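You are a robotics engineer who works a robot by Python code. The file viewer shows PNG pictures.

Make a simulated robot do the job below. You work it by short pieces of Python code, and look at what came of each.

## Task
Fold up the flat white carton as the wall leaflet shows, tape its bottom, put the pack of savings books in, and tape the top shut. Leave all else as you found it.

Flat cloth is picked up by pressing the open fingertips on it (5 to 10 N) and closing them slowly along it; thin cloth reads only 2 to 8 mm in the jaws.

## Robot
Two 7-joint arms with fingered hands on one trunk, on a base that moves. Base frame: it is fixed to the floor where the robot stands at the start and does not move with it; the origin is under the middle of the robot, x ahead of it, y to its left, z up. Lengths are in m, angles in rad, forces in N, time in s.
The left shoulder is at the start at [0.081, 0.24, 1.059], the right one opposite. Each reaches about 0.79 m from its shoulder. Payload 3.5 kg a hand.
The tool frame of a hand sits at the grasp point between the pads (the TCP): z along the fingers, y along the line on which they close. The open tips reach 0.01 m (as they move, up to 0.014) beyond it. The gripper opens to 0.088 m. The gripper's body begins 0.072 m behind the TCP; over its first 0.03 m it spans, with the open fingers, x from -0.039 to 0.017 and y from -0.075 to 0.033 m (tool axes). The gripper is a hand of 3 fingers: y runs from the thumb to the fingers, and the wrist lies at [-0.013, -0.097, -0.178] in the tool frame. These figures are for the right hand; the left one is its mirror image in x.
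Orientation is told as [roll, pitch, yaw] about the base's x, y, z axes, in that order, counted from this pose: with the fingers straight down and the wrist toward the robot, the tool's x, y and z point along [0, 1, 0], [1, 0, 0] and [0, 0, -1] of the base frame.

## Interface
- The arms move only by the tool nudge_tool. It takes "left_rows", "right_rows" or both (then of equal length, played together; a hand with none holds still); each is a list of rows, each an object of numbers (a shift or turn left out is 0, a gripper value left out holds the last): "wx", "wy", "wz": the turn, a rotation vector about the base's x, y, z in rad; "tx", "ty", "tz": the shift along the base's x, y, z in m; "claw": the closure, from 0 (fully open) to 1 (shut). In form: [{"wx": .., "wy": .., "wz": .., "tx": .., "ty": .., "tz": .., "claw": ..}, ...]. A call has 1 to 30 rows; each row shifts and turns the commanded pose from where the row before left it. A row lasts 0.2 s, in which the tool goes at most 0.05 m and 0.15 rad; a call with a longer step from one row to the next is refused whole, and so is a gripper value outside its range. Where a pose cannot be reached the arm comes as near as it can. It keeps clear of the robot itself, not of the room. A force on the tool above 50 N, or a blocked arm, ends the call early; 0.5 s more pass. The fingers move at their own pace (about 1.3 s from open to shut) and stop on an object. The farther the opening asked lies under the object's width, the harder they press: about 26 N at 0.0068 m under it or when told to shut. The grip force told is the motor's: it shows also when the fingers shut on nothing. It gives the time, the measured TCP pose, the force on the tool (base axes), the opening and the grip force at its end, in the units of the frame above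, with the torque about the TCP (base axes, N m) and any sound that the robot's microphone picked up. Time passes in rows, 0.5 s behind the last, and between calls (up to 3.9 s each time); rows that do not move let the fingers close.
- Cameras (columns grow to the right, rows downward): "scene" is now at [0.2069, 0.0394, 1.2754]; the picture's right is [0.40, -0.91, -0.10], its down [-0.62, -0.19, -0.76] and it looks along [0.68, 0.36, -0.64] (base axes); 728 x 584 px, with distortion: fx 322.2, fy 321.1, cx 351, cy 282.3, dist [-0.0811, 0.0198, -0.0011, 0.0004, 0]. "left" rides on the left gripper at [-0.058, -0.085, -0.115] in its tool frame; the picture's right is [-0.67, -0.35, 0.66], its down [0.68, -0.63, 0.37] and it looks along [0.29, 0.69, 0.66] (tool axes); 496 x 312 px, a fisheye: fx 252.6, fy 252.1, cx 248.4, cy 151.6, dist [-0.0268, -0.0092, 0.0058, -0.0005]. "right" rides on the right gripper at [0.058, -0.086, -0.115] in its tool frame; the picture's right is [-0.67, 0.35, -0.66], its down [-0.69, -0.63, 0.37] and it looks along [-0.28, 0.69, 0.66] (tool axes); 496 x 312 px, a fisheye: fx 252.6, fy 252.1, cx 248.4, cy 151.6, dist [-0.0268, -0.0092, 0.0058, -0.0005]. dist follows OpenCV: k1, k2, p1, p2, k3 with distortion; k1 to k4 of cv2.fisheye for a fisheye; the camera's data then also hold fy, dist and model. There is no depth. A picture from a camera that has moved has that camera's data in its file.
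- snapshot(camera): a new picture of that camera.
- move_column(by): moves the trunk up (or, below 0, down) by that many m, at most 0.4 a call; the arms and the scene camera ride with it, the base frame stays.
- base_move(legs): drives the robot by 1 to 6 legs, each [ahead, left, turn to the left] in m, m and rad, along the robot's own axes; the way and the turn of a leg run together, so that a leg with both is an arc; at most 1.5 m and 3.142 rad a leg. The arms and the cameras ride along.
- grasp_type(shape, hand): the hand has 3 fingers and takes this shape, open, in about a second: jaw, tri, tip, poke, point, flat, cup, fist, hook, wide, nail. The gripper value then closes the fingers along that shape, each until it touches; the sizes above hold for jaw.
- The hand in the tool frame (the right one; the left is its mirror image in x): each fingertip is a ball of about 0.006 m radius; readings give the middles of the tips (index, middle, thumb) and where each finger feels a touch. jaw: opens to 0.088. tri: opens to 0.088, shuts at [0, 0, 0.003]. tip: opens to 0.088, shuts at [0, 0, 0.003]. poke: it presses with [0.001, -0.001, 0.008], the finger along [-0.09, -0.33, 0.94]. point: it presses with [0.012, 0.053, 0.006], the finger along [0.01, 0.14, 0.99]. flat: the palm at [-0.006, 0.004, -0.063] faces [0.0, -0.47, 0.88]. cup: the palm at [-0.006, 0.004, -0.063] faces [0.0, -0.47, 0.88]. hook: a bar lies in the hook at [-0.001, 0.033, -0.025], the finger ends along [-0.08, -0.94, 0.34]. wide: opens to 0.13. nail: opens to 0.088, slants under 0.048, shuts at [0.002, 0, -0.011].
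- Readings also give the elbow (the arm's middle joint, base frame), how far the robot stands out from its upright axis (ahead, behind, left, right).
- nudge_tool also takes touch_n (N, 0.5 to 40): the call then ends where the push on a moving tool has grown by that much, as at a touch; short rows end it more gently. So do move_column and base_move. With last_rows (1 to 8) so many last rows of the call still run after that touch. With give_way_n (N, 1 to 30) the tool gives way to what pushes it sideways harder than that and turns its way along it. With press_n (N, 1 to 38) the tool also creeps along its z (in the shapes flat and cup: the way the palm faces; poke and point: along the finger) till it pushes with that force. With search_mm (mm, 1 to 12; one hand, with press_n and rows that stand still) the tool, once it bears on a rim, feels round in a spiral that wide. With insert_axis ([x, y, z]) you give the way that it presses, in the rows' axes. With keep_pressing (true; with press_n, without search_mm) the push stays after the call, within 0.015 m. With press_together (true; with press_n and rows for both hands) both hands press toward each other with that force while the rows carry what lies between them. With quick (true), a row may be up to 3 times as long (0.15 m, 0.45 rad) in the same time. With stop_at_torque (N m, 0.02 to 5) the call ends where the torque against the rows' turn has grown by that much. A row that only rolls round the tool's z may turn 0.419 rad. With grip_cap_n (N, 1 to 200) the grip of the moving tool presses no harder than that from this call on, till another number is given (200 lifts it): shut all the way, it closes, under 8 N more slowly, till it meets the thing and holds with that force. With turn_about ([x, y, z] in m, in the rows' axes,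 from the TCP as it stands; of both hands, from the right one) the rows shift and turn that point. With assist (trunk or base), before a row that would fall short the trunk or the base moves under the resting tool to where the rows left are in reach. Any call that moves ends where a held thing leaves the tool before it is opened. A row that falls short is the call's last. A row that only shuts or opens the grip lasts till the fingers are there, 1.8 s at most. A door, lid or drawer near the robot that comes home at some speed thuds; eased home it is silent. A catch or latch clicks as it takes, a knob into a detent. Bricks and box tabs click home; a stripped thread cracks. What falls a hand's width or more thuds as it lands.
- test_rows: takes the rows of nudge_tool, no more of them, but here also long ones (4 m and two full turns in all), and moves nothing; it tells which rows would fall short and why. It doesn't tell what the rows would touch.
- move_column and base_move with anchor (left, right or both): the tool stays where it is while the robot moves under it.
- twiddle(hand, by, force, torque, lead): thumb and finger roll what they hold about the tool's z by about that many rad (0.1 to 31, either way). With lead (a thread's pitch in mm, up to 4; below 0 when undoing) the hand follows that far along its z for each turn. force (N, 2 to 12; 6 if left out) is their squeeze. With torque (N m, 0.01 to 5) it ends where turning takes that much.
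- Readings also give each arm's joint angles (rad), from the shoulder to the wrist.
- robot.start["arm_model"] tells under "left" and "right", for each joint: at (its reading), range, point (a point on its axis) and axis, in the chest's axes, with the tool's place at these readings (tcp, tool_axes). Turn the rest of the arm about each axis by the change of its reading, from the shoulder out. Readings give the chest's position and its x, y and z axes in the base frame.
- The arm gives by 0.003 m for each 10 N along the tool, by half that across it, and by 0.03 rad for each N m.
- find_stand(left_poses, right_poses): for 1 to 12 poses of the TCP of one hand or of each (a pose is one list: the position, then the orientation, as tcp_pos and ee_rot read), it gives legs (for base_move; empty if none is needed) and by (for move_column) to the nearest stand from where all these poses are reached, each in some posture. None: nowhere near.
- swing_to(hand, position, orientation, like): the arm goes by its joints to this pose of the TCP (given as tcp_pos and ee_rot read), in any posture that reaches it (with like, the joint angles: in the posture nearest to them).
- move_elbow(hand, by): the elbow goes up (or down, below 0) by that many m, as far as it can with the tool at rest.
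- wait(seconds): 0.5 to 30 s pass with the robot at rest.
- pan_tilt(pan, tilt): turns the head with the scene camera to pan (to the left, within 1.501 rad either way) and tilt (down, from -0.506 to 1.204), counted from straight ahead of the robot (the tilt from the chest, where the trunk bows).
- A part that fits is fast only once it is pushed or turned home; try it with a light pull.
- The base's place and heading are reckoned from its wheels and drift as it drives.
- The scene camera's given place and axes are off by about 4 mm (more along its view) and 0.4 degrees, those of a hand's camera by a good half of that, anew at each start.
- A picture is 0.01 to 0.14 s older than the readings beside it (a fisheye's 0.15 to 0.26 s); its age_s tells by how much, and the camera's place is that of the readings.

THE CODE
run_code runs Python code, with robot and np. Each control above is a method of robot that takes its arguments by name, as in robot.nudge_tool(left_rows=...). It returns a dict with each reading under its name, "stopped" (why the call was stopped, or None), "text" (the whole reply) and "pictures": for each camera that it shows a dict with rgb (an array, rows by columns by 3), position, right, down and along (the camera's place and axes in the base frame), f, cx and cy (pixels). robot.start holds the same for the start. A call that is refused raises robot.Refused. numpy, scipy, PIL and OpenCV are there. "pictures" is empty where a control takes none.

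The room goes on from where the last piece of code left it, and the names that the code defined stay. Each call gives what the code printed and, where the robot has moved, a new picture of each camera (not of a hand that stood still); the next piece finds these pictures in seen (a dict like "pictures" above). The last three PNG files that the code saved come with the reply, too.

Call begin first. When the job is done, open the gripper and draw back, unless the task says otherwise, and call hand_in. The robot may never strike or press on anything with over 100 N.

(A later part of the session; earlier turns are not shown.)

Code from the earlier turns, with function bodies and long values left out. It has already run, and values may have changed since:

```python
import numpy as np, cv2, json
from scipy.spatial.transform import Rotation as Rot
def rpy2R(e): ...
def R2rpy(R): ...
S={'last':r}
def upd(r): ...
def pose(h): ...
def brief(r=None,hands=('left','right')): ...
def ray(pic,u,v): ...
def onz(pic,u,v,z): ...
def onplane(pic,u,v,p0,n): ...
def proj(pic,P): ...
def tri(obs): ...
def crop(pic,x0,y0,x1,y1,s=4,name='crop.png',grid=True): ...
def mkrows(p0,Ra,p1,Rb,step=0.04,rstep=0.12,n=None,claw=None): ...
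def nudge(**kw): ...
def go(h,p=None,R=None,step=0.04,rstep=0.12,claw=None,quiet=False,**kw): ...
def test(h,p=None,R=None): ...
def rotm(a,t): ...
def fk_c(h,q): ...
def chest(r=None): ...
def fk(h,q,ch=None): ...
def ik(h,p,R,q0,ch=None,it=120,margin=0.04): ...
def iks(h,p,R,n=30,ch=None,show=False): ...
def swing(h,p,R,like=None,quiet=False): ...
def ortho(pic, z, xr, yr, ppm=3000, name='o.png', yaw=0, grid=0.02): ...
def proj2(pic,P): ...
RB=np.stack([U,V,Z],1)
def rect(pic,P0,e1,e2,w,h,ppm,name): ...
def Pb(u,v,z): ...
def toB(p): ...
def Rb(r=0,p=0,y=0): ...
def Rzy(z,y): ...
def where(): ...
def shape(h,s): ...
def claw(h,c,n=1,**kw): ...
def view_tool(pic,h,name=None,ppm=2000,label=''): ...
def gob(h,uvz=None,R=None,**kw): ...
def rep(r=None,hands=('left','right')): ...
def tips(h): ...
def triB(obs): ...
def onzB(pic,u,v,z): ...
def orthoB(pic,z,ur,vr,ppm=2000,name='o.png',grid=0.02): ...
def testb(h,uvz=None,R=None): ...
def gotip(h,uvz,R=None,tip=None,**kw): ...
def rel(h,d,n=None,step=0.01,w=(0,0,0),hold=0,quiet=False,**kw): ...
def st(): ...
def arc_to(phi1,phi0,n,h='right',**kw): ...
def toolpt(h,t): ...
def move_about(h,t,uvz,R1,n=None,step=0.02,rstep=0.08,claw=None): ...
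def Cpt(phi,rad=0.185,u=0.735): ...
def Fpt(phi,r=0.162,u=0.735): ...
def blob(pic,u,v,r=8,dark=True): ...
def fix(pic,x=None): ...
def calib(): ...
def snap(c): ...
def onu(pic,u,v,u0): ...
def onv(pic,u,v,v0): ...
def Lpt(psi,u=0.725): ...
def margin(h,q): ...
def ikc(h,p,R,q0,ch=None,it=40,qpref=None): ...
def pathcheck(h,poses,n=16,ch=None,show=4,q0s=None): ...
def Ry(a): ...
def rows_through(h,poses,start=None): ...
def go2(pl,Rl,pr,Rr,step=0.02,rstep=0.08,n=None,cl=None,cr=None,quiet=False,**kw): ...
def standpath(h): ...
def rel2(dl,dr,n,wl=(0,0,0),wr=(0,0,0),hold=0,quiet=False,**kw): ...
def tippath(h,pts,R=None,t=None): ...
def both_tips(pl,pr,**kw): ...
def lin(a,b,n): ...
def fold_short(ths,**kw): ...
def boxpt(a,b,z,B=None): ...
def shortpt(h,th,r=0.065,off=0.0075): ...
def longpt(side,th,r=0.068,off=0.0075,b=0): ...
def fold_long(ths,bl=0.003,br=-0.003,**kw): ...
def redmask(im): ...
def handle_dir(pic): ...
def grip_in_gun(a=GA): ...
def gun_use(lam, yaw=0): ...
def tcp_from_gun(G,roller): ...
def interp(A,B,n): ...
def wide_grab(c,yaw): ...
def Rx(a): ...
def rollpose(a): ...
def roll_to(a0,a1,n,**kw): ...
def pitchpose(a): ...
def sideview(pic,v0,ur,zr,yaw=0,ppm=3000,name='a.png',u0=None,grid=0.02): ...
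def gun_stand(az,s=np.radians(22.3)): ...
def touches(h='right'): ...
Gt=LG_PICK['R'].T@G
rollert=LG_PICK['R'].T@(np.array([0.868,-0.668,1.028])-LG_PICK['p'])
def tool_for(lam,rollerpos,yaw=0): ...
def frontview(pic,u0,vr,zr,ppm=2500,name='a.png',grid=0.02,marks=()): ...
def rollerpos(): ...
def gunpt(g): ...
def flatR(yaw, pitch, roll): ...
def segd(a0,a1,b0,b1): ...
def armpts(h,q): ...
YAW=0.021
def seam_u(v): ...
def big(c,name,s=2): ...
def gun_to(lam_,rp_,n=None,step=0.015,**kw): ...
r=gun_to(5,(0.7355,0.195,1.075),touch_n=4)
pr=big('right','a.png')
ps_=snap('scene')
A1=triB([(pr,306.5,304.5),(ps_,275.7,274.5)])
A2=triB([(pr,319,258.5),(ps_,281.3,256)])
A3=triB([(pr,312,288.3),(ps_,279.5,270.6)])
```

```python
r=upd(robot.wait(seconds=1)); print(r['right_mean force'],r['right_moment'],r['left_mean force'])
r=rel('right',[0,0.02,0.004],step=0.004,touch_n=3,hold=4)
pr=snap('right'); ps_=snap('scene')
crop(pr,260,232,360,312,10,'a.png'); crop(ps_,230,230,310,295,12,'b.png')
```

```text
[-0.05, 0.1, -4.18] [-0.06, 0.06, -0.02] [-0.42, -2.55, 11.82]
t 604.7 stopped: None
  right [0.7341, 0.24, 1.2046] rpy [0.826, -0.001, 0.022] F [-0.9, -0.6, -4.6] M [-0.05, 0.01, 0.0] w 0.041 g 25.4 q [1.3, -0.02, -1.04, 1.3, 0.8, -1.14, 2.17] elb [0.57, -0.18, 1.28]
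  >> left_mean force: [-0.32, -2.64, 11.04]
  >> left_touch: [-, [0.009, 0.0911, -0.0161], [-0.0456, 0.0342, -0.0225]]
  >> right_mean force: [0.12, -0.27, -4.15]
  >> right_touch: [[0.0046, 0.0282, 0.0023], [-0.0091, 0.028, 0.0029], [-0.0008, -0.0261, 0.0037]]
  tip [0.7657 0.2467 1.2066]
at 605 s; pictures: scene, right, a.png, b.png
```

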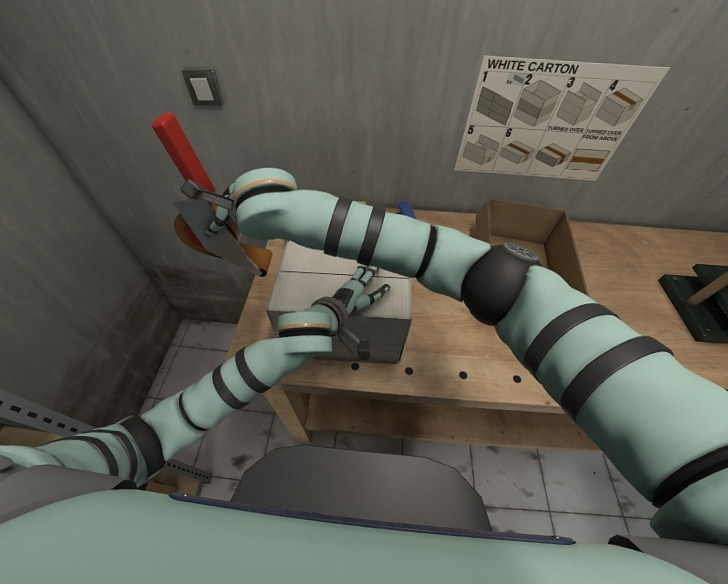

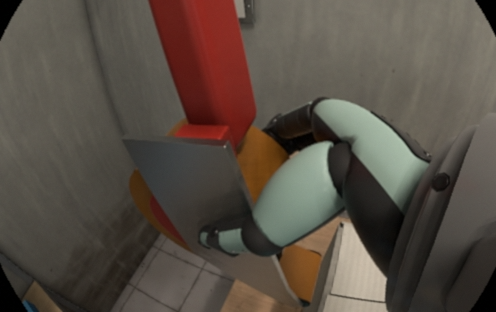

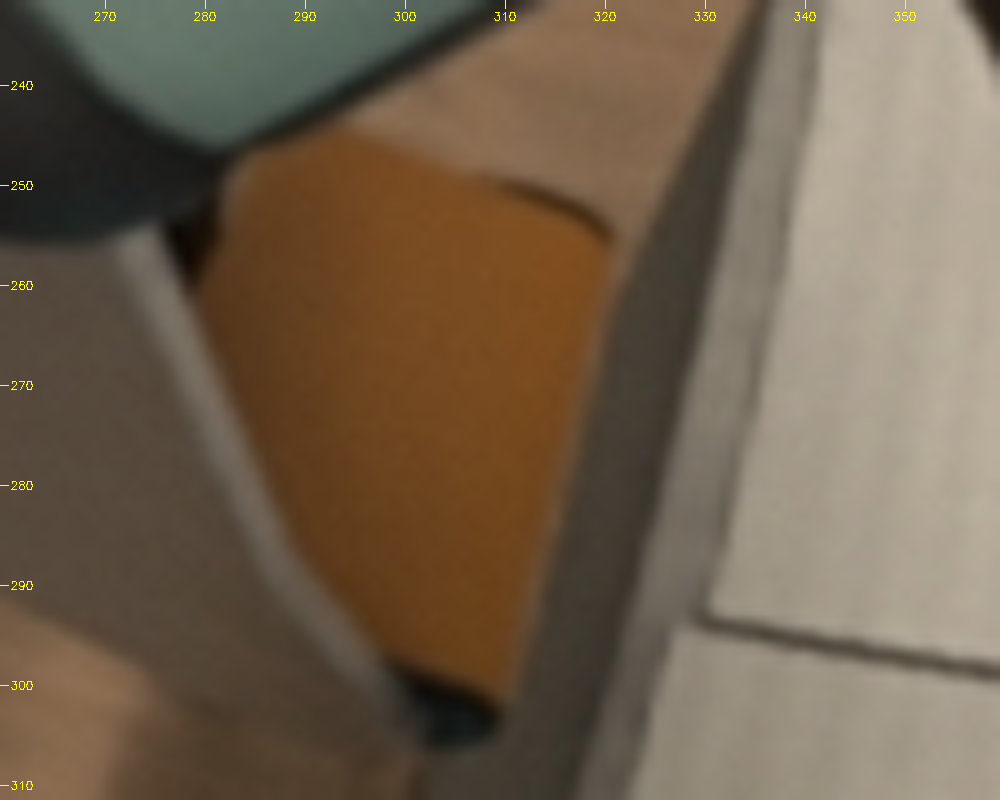

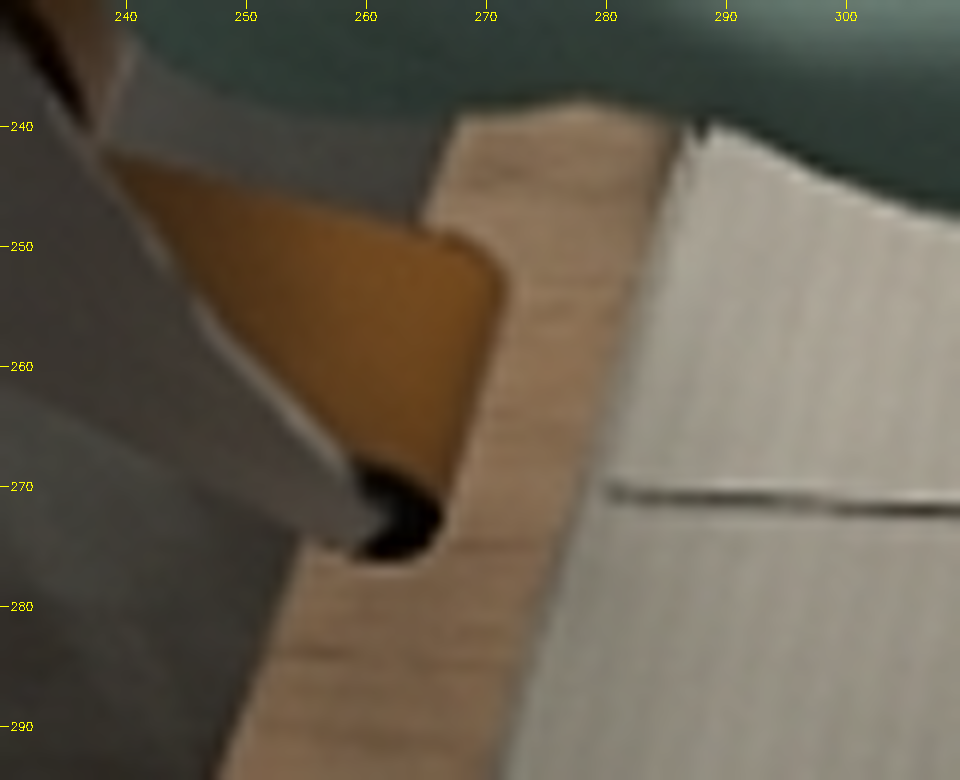

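```python
A1=triB([(pr,309.7,301.5),(ps_,266.4,271.5)]); A2=triB([(pr,320.7,255.5),(ps_,271.5,253)]); A3=triB([(pr,329.3,293.3),(ps_,279.7,270.5)])
print(A1,A2,A3, 'model',rollerpos())
cen_=(np.array(A1[0])+np.array(A2[0]))/2+np.array([0,0.012,0])+(np.array([0.7367,A3[0][1],1.0725])-np.array(A3[0]))
pp,RR=pose('right'); print('roller centre',cen_,'tool',RR.T@(Pb(*cen_)-pp))
print('box left edge top', onzB(pr,329.3,293.3,1.0725), 'bottom edge', onzB(pr,321,265,0.88), onzB(pr,311,300,0.88))
```

```text
([0.7193, 0.172, 1.0904], [0.001, 0.001]) ([0.7703, 0.1748, 1.0892], [0.0022, 0.0022]) ([0.7376, 0.1534, 1.0744], [0.0011, 0.0011]) model [0.73612781 0.21360615 1.07638525]
roller centre [0.7439 0.1854 1.0879] tool [-0.12298275  0.00846342  0.03878364]
box left edge top [0.7392 0.1523 1.0725] bottom edge [0.8605 0.1511 0.88  ] [0.7862 0.1509 0.88  ]
at 605 s; pictures: none, as the robot has not moved
```

```python
rollert=np.array([-0.1122,0.008,0.0674])
r=gun_to(5,(0.7365,0.215,1.011),touch_n=3,hold=2); rep(r); print('roller(nom)',rollerpos())
pr=big('right','a.png')
```

```text
t 608.1 stopped: None
  left [0.6998, -0.0221, 1.0297] rpy [-0.274, -0.37, -0.145] F [-0.4, -1.4, 11.7] M [-0.23, -0.43, -0.01] w 0.0581 g 0.1 q [0.26, 0.34, -0.75, 1.99, 0.2, -1.19, 1.25] elb [0.39, 0.28, 1.08]
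  right [0.7266, 0.2402, 1.1399] rpy [0.832, 0.009, 0.023] F [0.1, 0.1, -3.8] M [-0.04, 0.06, -0.05] w 0.041 g 26.1 q [1.24, -0.02, -1.19, 1.25, 0.67, -1.0, 2.25] elb [0.57, -0.18, 1.25]
  >> left_mean force: [-0.81, -2.37, 11.39]
  >> left_touch: [-, [0.0091, 0.0908, -0.0157], [-0.0459, 0.0354, -0.0227]]
  >> right_mean force: [-0.05, -0.01, -4.04]
  >> right_touch: [[0.0056, 0.0284, 0.0027], [-0.0095, 0.0281, 0.0021], [-0.0014, -0.0258, 0.0034]]
roller(nom) [0.73402015 0.21468289 1.01149896]
at 608 s; pictures: scene, right, a.png
```

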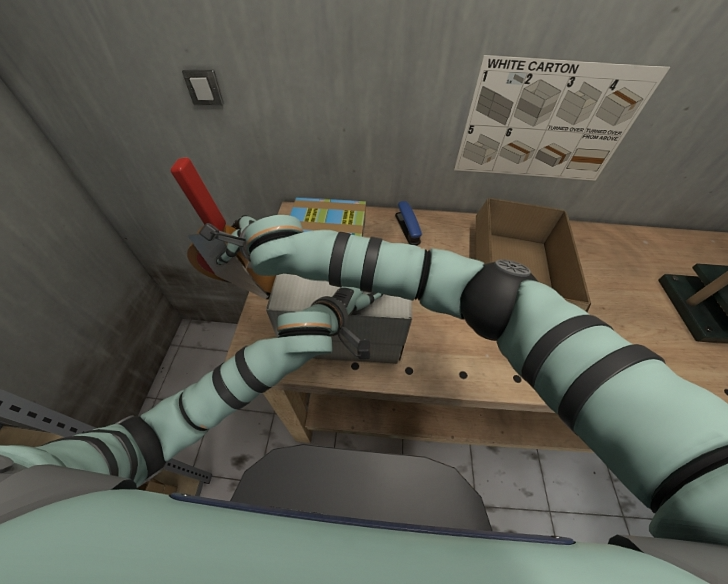

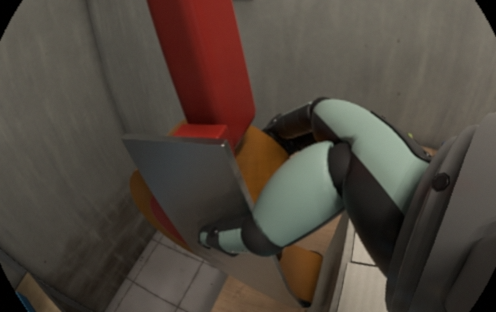

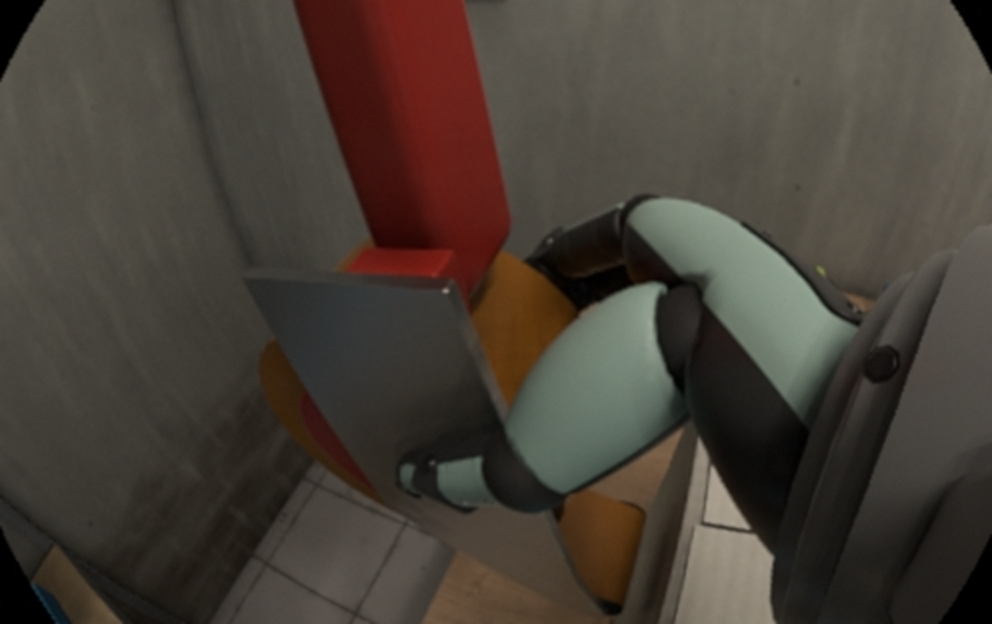

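```python
def gstat(tag=''):
    r_=S['last']; 
    def mf(h): 
        m=r_.get(h+'_mean force'); return np.round(toB(m if m is not None else r_[h+'_force']),1)
    Fg=mf('right')+np.array([0,0,4.1])
    pp,RR=pose('right'); Gx=RB.T@RR@Gt[:,0]
    print(tag,'t',r_['t'],'roller',np.round(rollerpos(),4),'lam %.1f'%np.degrees(np.arctan2(-Gx[1],Gx[2])),'Fgun',np.round(Fg,1),'M',np.round(toB(r_['right_moment']),2),'FL',mf('left'),'w',r_['right_width'],'|',r_['stopped'])
    for l in r_['text'].split('\n'):
        if 'sound' in l or 'heard' in l or 'microphone' in l: print('   ',l)
r=rel('right',[0.003,-0.016,0],step=0.004,touch_n=3,hold=2,quiet=True); gstat()
r=rel('right',[0,-0.012,0.005],step=0.004,touch_n=3,hold=3,quiet=True); gstat()
r=rel('right',[0,-0.012,0.005],step=0.004,touch_n=3,hold=3,quiet=True); gstat()
pr=big('right','a.png')
```

```text
t 609.7 roller [0.7376 0.1983 1.0127] lam 5.2 Fgun [ 0.  -0.1 -0.3] M [0. 0. 0.] FL [-0.7 -2.1 11.6] w 0.041 | None
 t 611.3 roller [0.738  0.189  1.0161] lam 5.3 Fgun [ 0.   0.8 -0.1] M [ 0.04 -0.   -0.02] FL [-1.  -2.5 11.3] w 0.041 | None
 t 613.1 roller [0.7377 0.1768 1.0222] lam 5.5 Fgun [-0.3  0.8 -0.2] M [ 0.08 -0.02 -0.03] FL [-0.9 -2.1 11.2] w 0.041 | None
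at 613 s; pictures: scene, right, a.png
```

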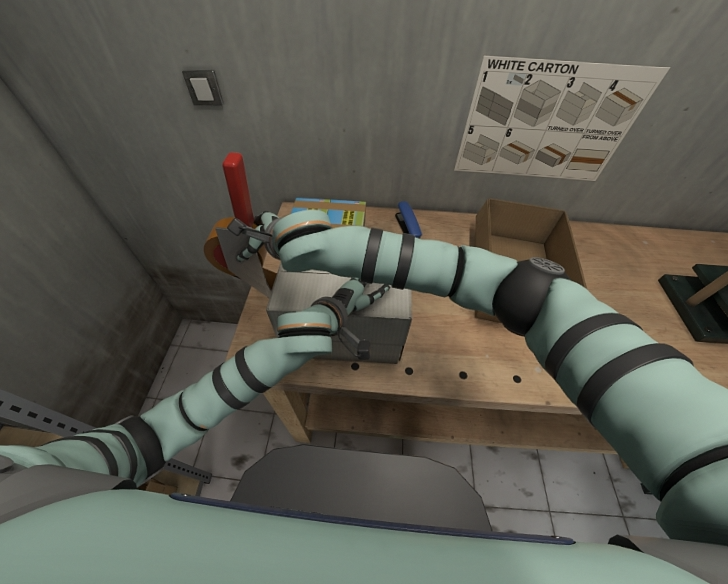

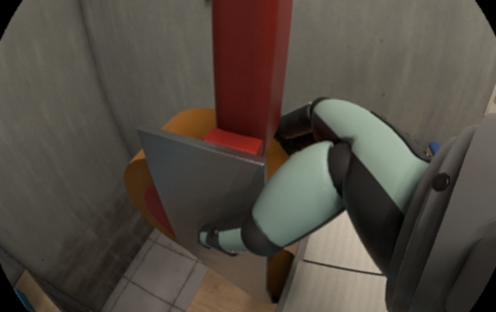

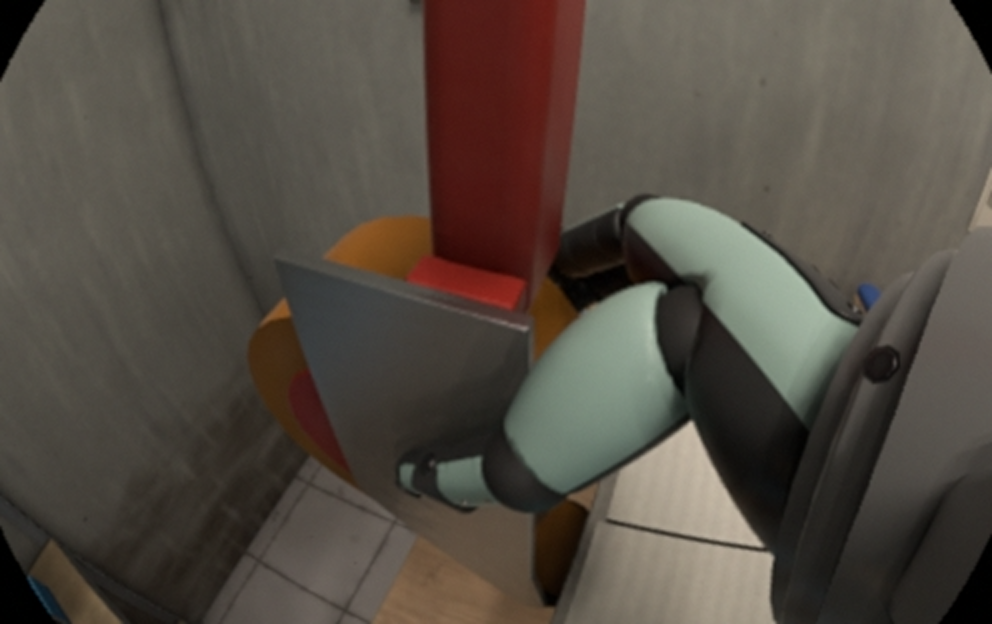

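```python
for i in range(6):
    r=rel('right',[0,-0.004,0],n=2,touch_n=4,hold=3,quiet=True); gstat()
    if toB(r['right_mean force'] if 'right_mean force' in r else r['right_force'])[1]>3.3 or r['stopped']: break
pr=big('right','a.png'); pl=big('left','b.png')
```

```text
t 614.7 roller [0.7386 0.171  1.0222] lam 5.1 Fgun [0.2 1.5 0.3] M [ 0.16  0.01 -0.03] FL [-0.3 -2.3 12.2] w 0.041 | None
 t 616.4 roller [0.7378 0.1689 1.0202] lam 5.3 Fgun [0.1 1.8 0.3] M [ 0.22  0.02 -0.01] FL [-0.9 -2.1 11.2] w 0.0406 | None
 t 617.6 roller [0.7381 0.1645 1.0224] lam 5.5 Fgun [-0.1  3.   0.4] M [ 0.32 -0.03 -0.06] FL [-0.3 -2.4 11.6] w 0.0412 | None
 t 619.1 roller [0.7376 0.1627 1.0211] lam 5.7 Fgun [-0.3  3.9  0.1] M [ 0.43  0.01 -0.05] FL [-0.5 -2.7 12.1] w 0.0412 | None
    heard: rip
at 619 s; pictures: scene, right, a.png, b.png
```

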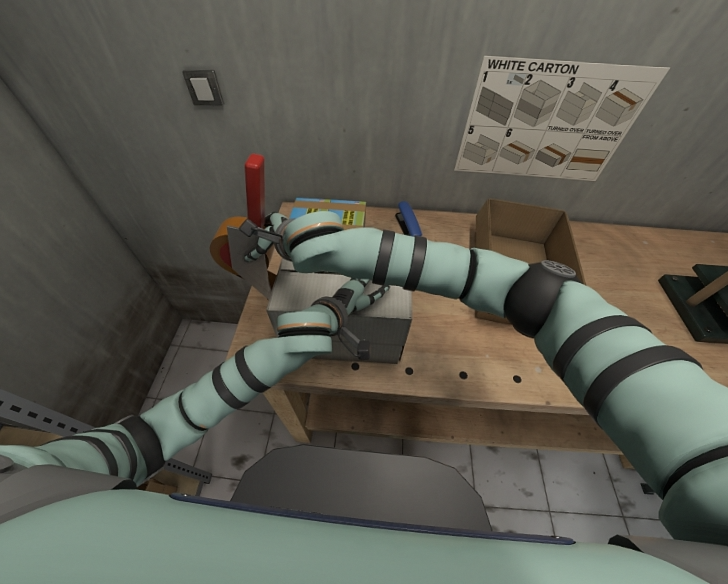

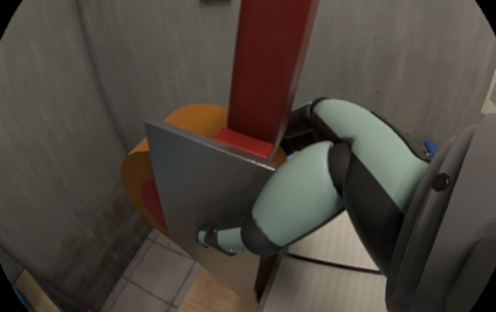

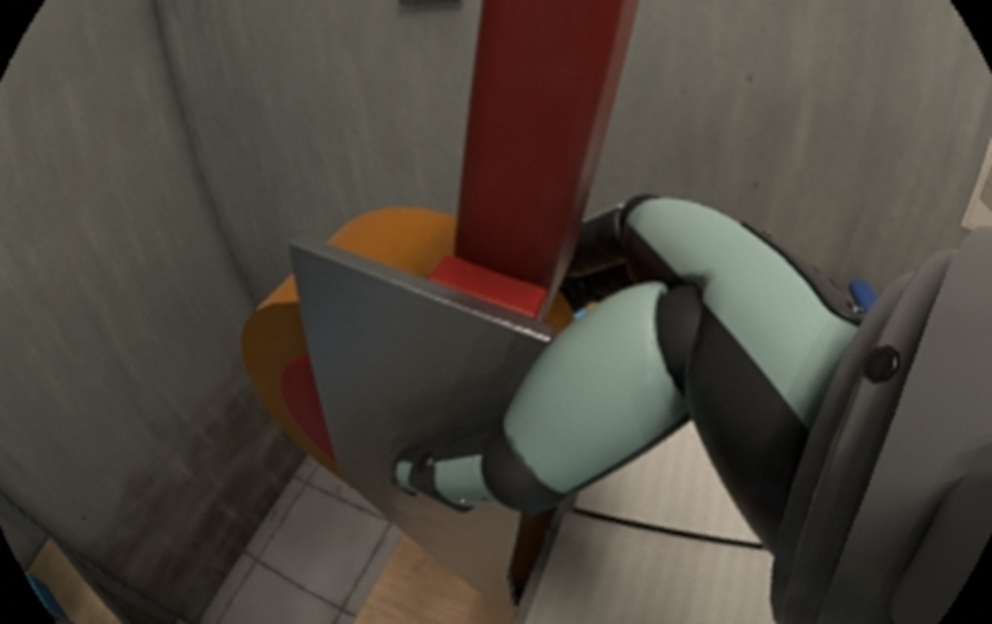

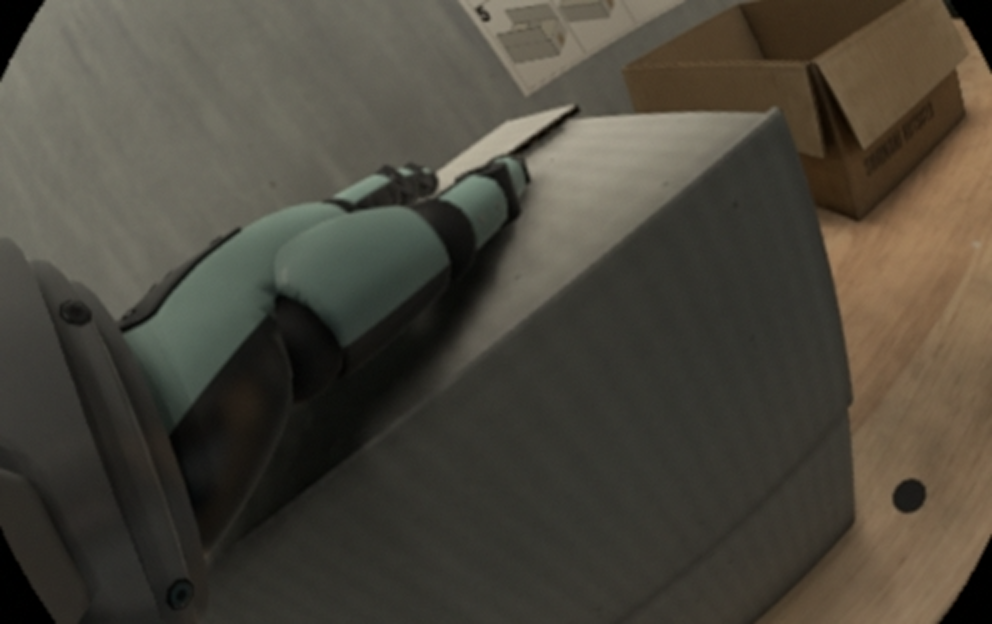

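```python
print(r['text'])
for i in range(2):
    r=rel('right',[0,0,0.01],n=4,touch_n=8,hold=3,quiet=True); gstat()
pr=big('right','a.png'); ps_=snap('scene'); crop(ps_,200,200,330,340,6,'b.png')
```

```text
t: 619.1
left_tcp_pos: [0.6972, 0.0618, 1.0281]
left_ee_rot: [-0.273, -0.368, -0.029]
left_force: [-0.9, -2.3, 11.1]
left_mean force: [-0.18, -2.71, 12.07]
left_moment: [-0.15, -0.39, -0.2]
left_width: 0.0531
left_grip_force: 0.0
left_shape: cup
left_fingertips: [[-0.0161, 0.0835, -0.0249], [0.0089, 0.0927, -0.0229], [-0.0417, 0.0356, -0.0299]]
left_touch: [-, [0.0091, 0.0909, -0.0179], [-0.0454, 0.0367, -0.0225]]
left_joint angles: [0.262, 0.34, -0.756, 1.99, 0.202, -1.187, 1.25]
left_elbow: [0.349, 0.324, 1.0841]
right_tcp_pos: [0.7026, 0.2733, 1.1497]
right_ee_rot: [0.84, 0.009, 0.139]
right_force: [-0.5, 4.4, -4.2]
right_mean force: [-0.74, 3.82, -4.01]
right_moment: [0.43, 0.06, -0.05]
right_width: 0.0412
right_grip_force: 25.9
right_shape: jaw
right_fingertips: [[0.0055, 0.0317, 0.0031], [-0.0094, 0.0317, 0.0045], [0.0009, -0.0294, 0.0039]]
right_touch: [[0.005, 0.0275, 0.0036], [-0.0095, 0.0277, 0.0042], [0.0009, -0.0267, 0.0035]]
right_joint angles: [1.176, 0.155, -1.176, 1.478, 0.703, -1.049, 2.257]
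right_elbow: [0.6035, -0.1687, 1.2483]
right joints allow a turn about the tool's z of: [1.047, -2.094]
trunk travel left (down, up): [-0.43, 0.025]
robot x, y, heading: [0.2746, -0.0054, 0.124]
stands out: [0.516, 0.263, 0.388, 0.302]
chest position: [0.2486, -0.0069, 1.3573]
chest axes: [[0.9927, 0.1202, -0.0028], [-0.1202, 0.9927, -0.0012], [0.0027, 0.0015, 1.0]]
head pan, tilt: [0.098, 0.901]
heard: rip
 t 621.0 roller [0.7378 0.1622 1.0322] lam 5.7 Fgun [ 0.1  4.  -0.5] M [ 0.42  0.04 -0.07] FL [-1.  -2.5 11.1] w 0.0412 | None
 t 622.9 roller [0.7372 0.1621 1.0421] lam 5.8 Fgun [-0.2  3.8 -0.3] M [ 0.53 -0.02 -0.05] FL [-0.4 -2.2 10.8] w 0.0412 | None
    heard: rip
at 623 s; pictures: scene, right, a.png, b.png
```

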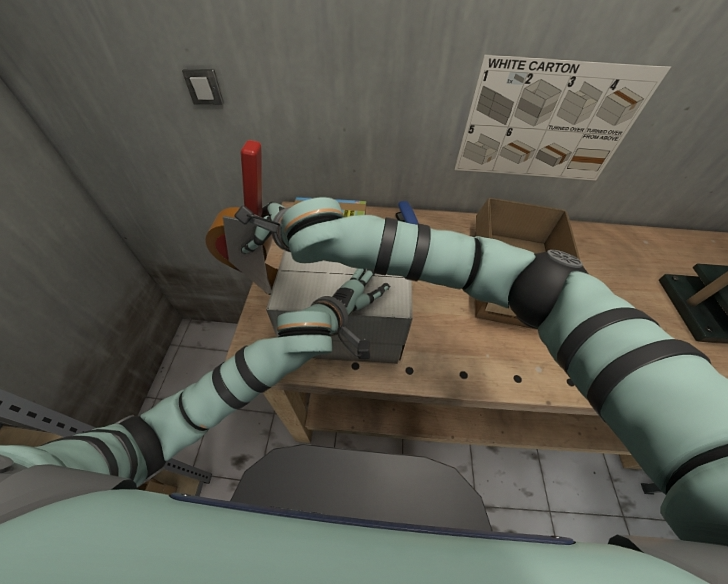

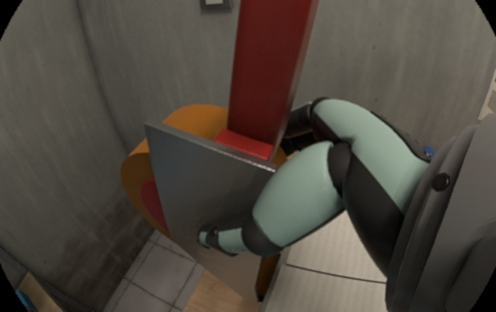

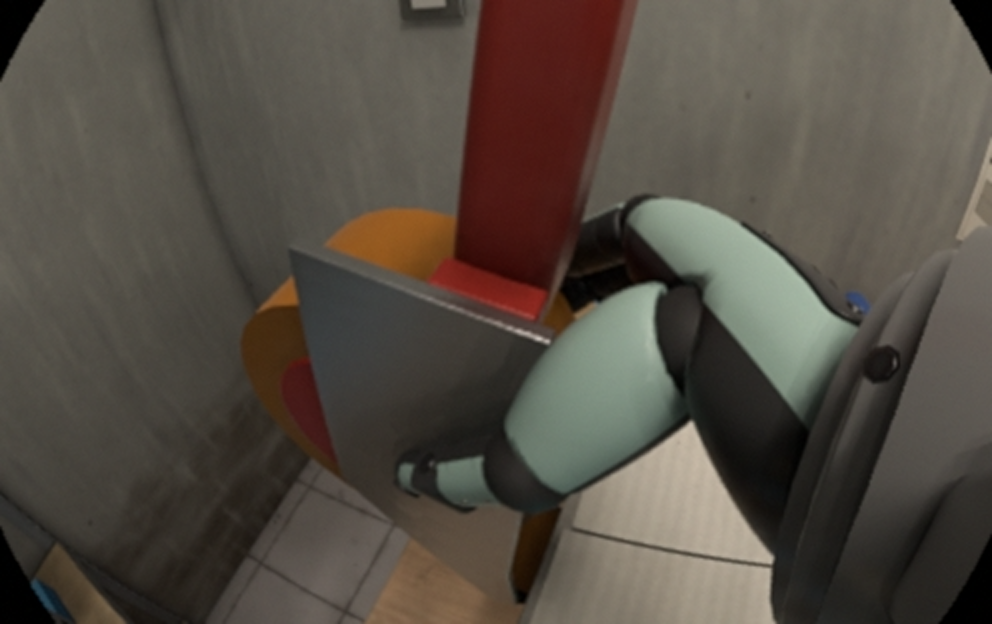

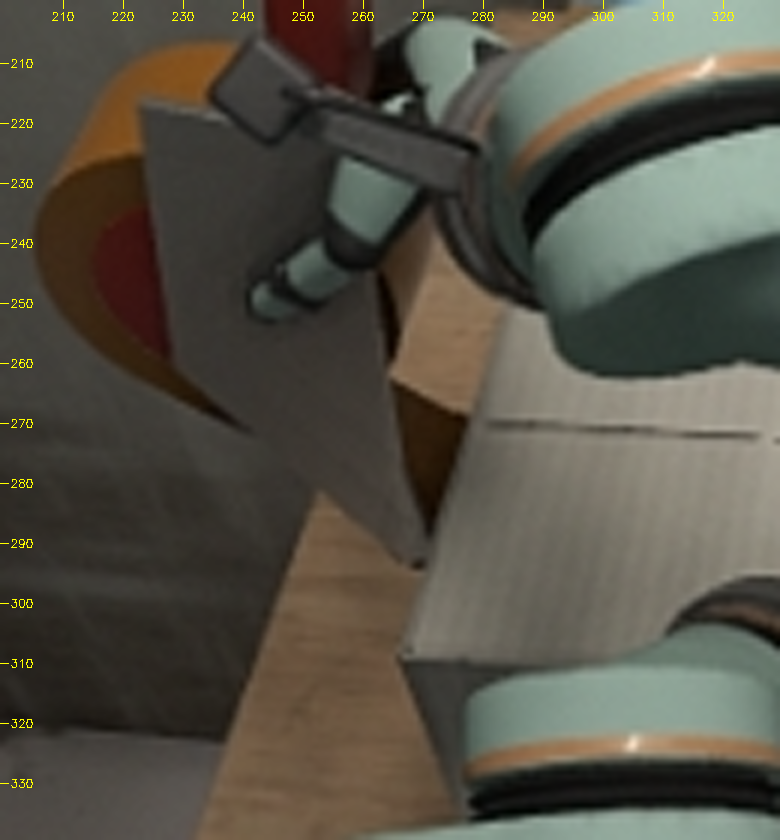

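```python
def gun_rows(steps):
    """steps: list of (dv,dz,dlam_deg[,du]) increments of the nominal roller point"""
    pp,RR=pose('right'); rows_=[]
    axis=RB@rotm([0,0,1],YAW)@np.array([1.,0,0])
    for s_ in steps:
        dv,dz,dl=s_[:3]; du=(s_[3] if len(s_)>3 else 0)-np.tan(YAW)*dv
        w_=axis*np.radians(dl); Rn=Rot.from_rotvec(w_).as_matrix()@RR
        d_=RB@np.array([du,dv,dz])+RR@rollert-Rn@rollert; RR=Rn
        rows_.append({k:float(v) for k,v in zip(('tx','ty','tz','wx','wy','wz'),np.r_[d_,w_])})
    return rows_
def gun_step(dv,dz,dl=0,n=3,du=0,hold=3,touch_n=8,tag=''):
    r_=nudge(right_rows=gun_rows([(dv/n,dz/n,dl/n,du/n)]*n)+[{'tx':0.}]*hold,touch_n=touch_n); gstat(tag); return r_
def Fgun():
    r_=S['last']; m=r_.get('right_mean force'); return toB(m if m is not None else r_['right_force'])+np.array([0,0,4.1])
# sign check of the lean
pp,RR=pose('right'); w_=gun_rows([(0,0,10)])[0]; Gx=RB.T@Rot.from_rotvec([w_['wx'],w_['wy'],w_['wz']]).as_matrix()@RR@Gt[:,0]; print(np.degrees(np.arctan2(-Gx[1],Gx[2])))
gun_step(0,0.012,3,n=4)
gun_step(0,0.010,5,n=4)
pr=big('right','a.png')
```

```text
15.832309516948278
 t 624.5 roller [0.7359 0.1622 1.0533] lam 8.8 Fgun [ 0.2  4.3 -0.2] M [ 0.52 -0.01 -0.06] FL [ 0.  -2.3 11.3] w 0.0412 | None
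    heard: rip
 t 626.1 roller [0.7368 0.1625 1.064 ] lam 13.8 Fgun [-0.6  4.7  0. ] M [ 0.53  0.02 -0.04] FL [-0.8 -2.5 11.2] w 0.0412 | None
at 626 s; pictures: scene, right, a.png
```

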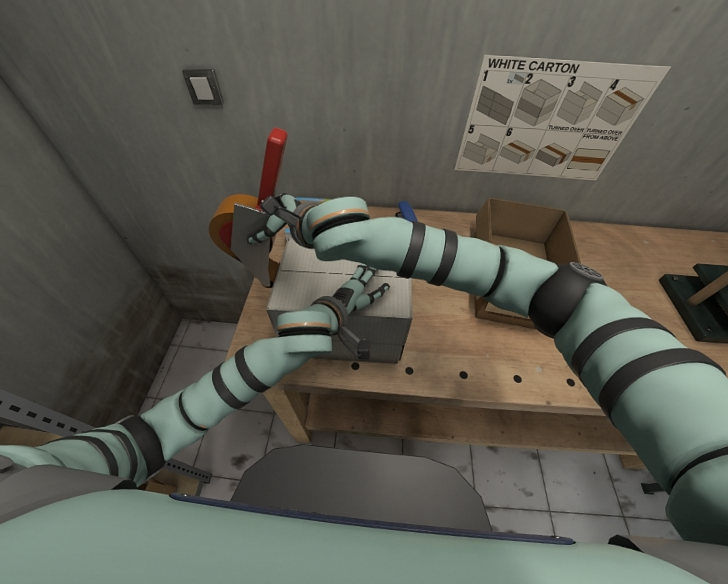

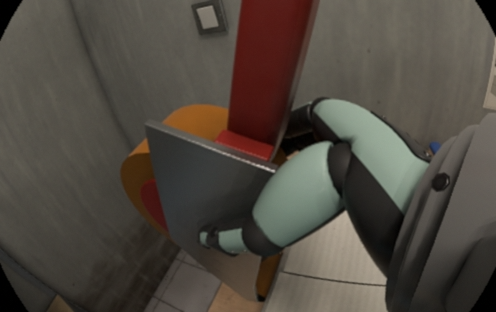

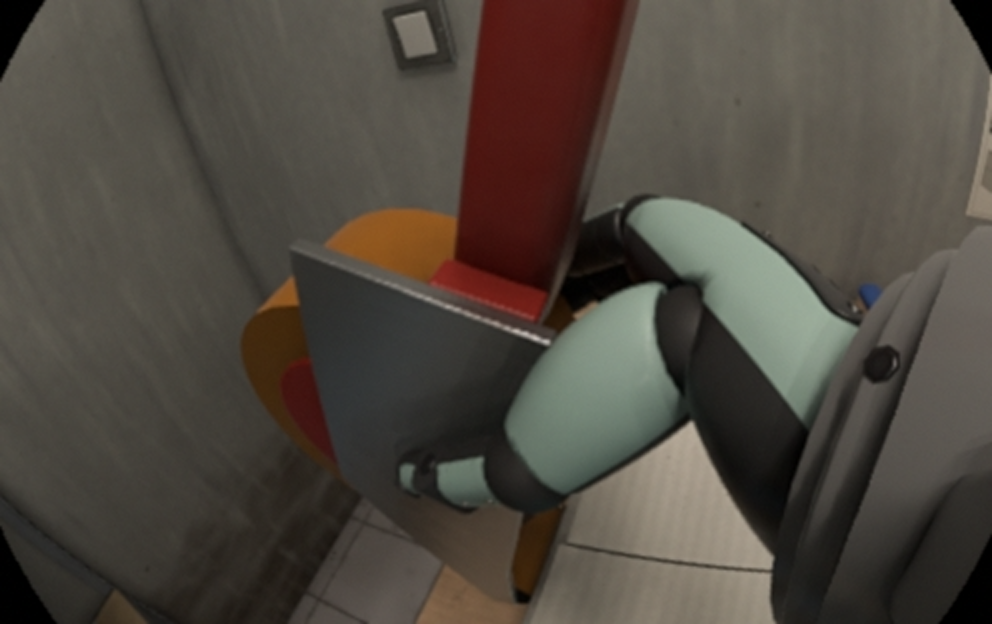

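```python
gun_step(0,0.006,4)
gun_step(-0.001,0.005,4)
gun_step(-0.002,0.004,3)
pr=big('right','a.png'); ps_=snap('scene'); crop(ps_,220,200,350,340,6,'b.png')
```

```text
t 627.7 roller [0.7372 0.1611 1.0709] lam 17.7 Fgun [-0.1  3.   2.4] M [ 0.4   0.03 -0.03] FL [-0.8 -1.8 11.2] w 0.0417 | None
    heard: rip
 t 629.1 roller [0.7377 0.1583 1.075 ] lam 21.3 Fgun [0.1 2.3 1.7] M [ 0.34 -0.01  0.  ] FL [-0.9 -1.1 11.4] w 0.0418 | None
 t 630.8 roller [0.7371 0.1562 1.0784] lam 24.2 Fgun [0.4 1.5 3.2] M [ 0.24 -0.03  0.01] FL [-1.3 -1.  11.1] w 0.0417 | None
at 631 s; pictures: scene, right, left, a.png, b.png
```

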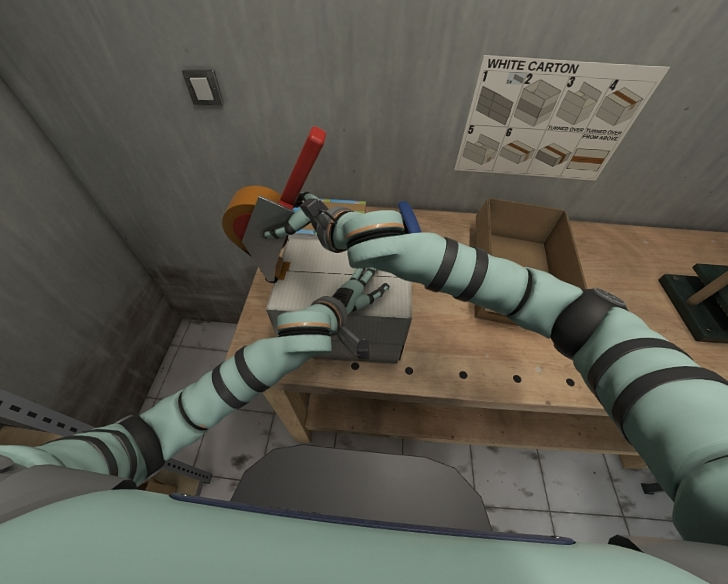

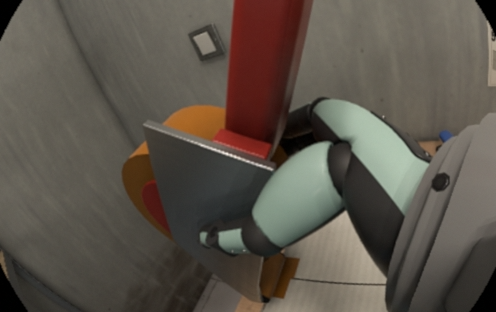

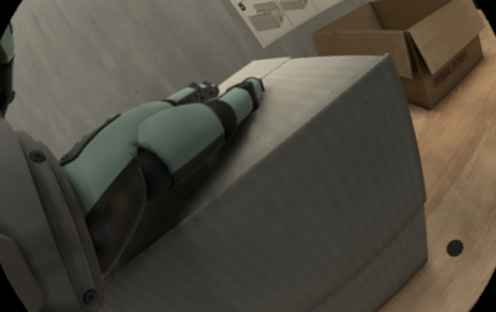

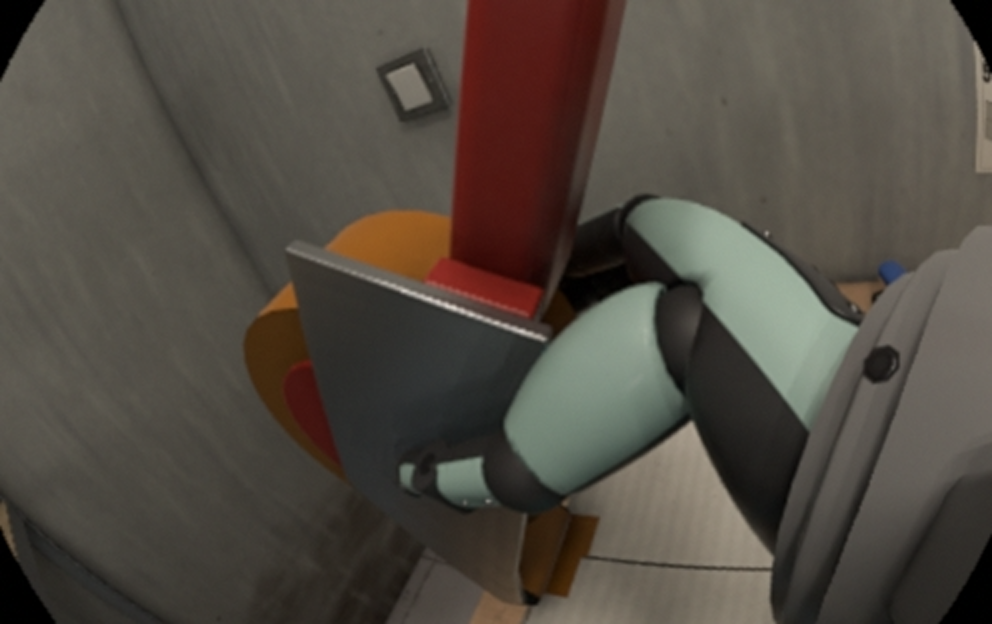

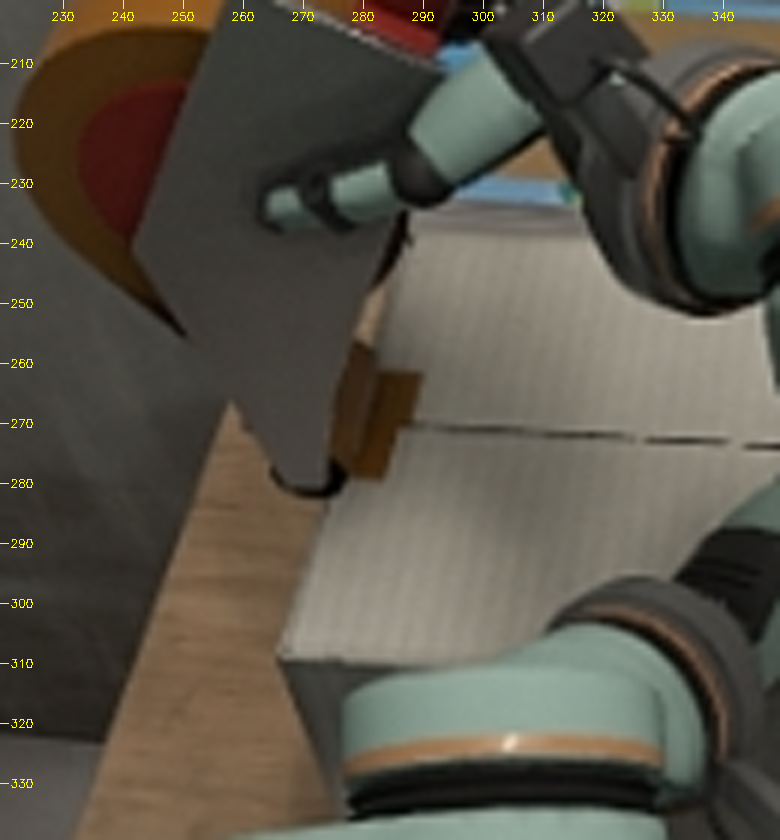

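```python
gun_step(-0.005,0.001,3)
gun_step(-0.008,0.0,3)
gun_step(-0.01,0.0,2)
ps_=snap('scene'); crop(ps_,220,200,350,340,6,'b.png')
```

```text
t 632.5 roller [0.7368 0.1495 1.0817] lam 27.1 Fgun [-0.1  0.7  4.7] M [ 0.2   0.04 -0.02] FL [-1.3 -0.2 10. ] w 0.0417 | None
 t 634.0 roller [0.7374 0.1423 1.0806] lam 30.2 Fgun [-0.7  0.6  6.2] M [0.2  0.02 0.03] FL [-0.6 -0.3 10.9] w 0.0417 | None
 t 635.8 roller [0.7376 0.1319 1.0809] lam 32.3 Fgun [0.1 0.3 5.4] M [ 0.28 -0.02  0.02] FL [-0.3  0.3 11.3] w 0.0417 | None
at 636 s; pictures: scene, right, b.png
```

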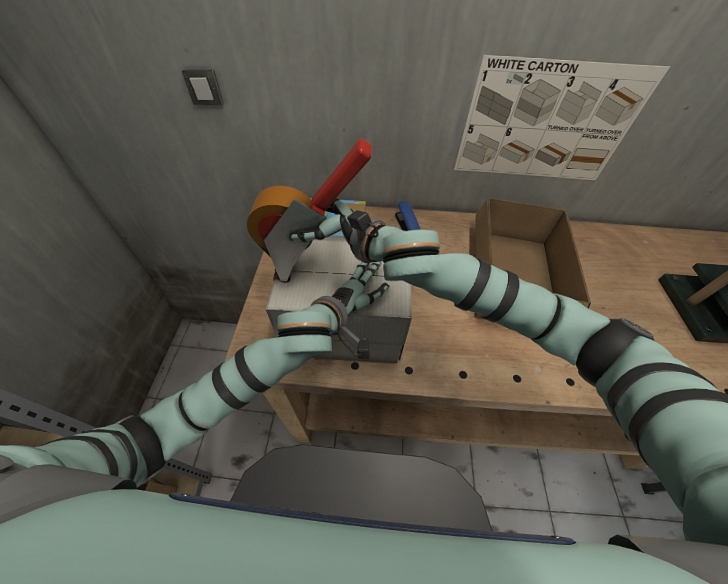

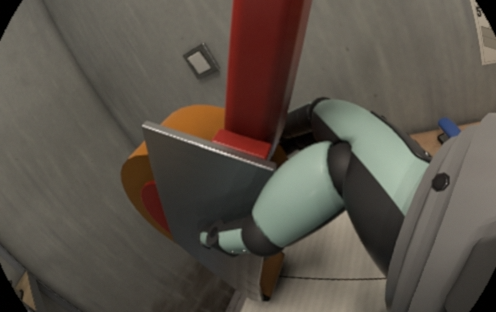

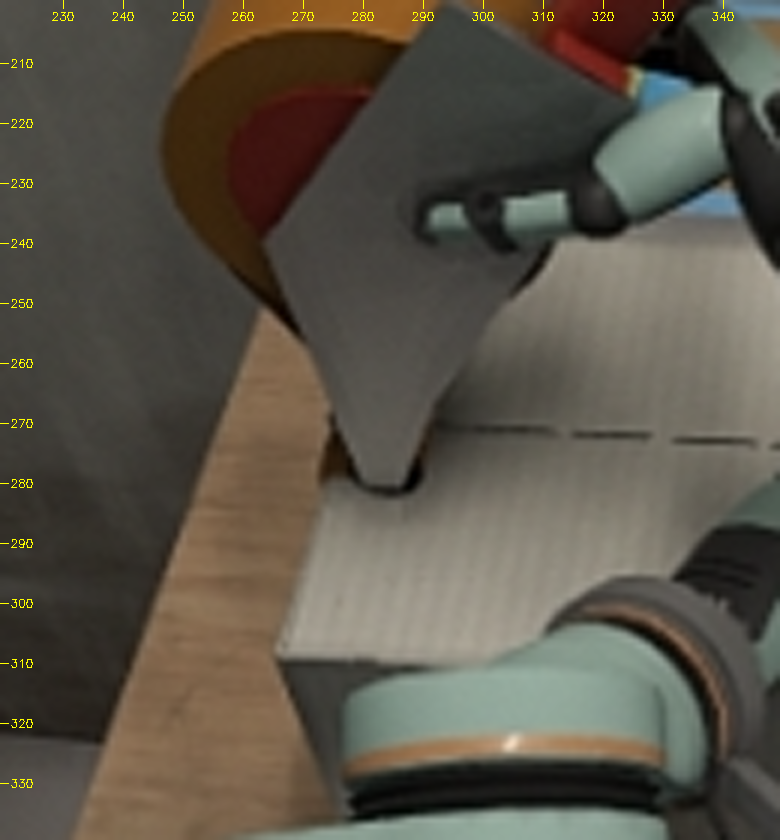

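```python
def roll_top(v_end,dl=0,f0=6.5,step=0.016):
    v0=rollerpos()[1]; k=int(np.ceil((v0-v_end)/step))
    for i in range(k):
        dz=np.clip((Fgun()[2]-f0)*0.0003,-0.001,0.001)
        rp=rollerpos(); du=np.clip(seam_u(rp[1])-rp[0],-0.001,0.001)*0.7
        r_=gun_step((v_end-v0)/k,dz,dl/k,n=4,du=du,hold=2)
        if r_['stopped']: break
roll_top(0.085)
ps_=snap('scene'); crop(ps_,240,200,370,340,6,'b.png')
```

```text
t 637.5 roller [0.7381 0.1165 1.0797] lam 32.4 Fgun [0.  0.6 5. ] M [ 0.27 -0.02  0.03] FL [-0.   0.3 11.5] w 0.0417 | None
    heard: rip
 t 639.1 roller [0.7368 0.1002 1.079 ] lam 32.3 Fgun [0.3 0.5 4.9] M [ 0.2  -0.01  0.07] FL [ 0.   0.3 10.9] w 0.0417 | None
    heard: rip
 t 640.8 roller [0.7375 0.0857 1.0787] lam 32.4 Fgun [-0.1  0.7  5.7] M [0.27 0.02 0.03] FL [-0.5 -0.  11.1] w 0.0416 | None
at 641 s; pictures: scene, right, b.png
```

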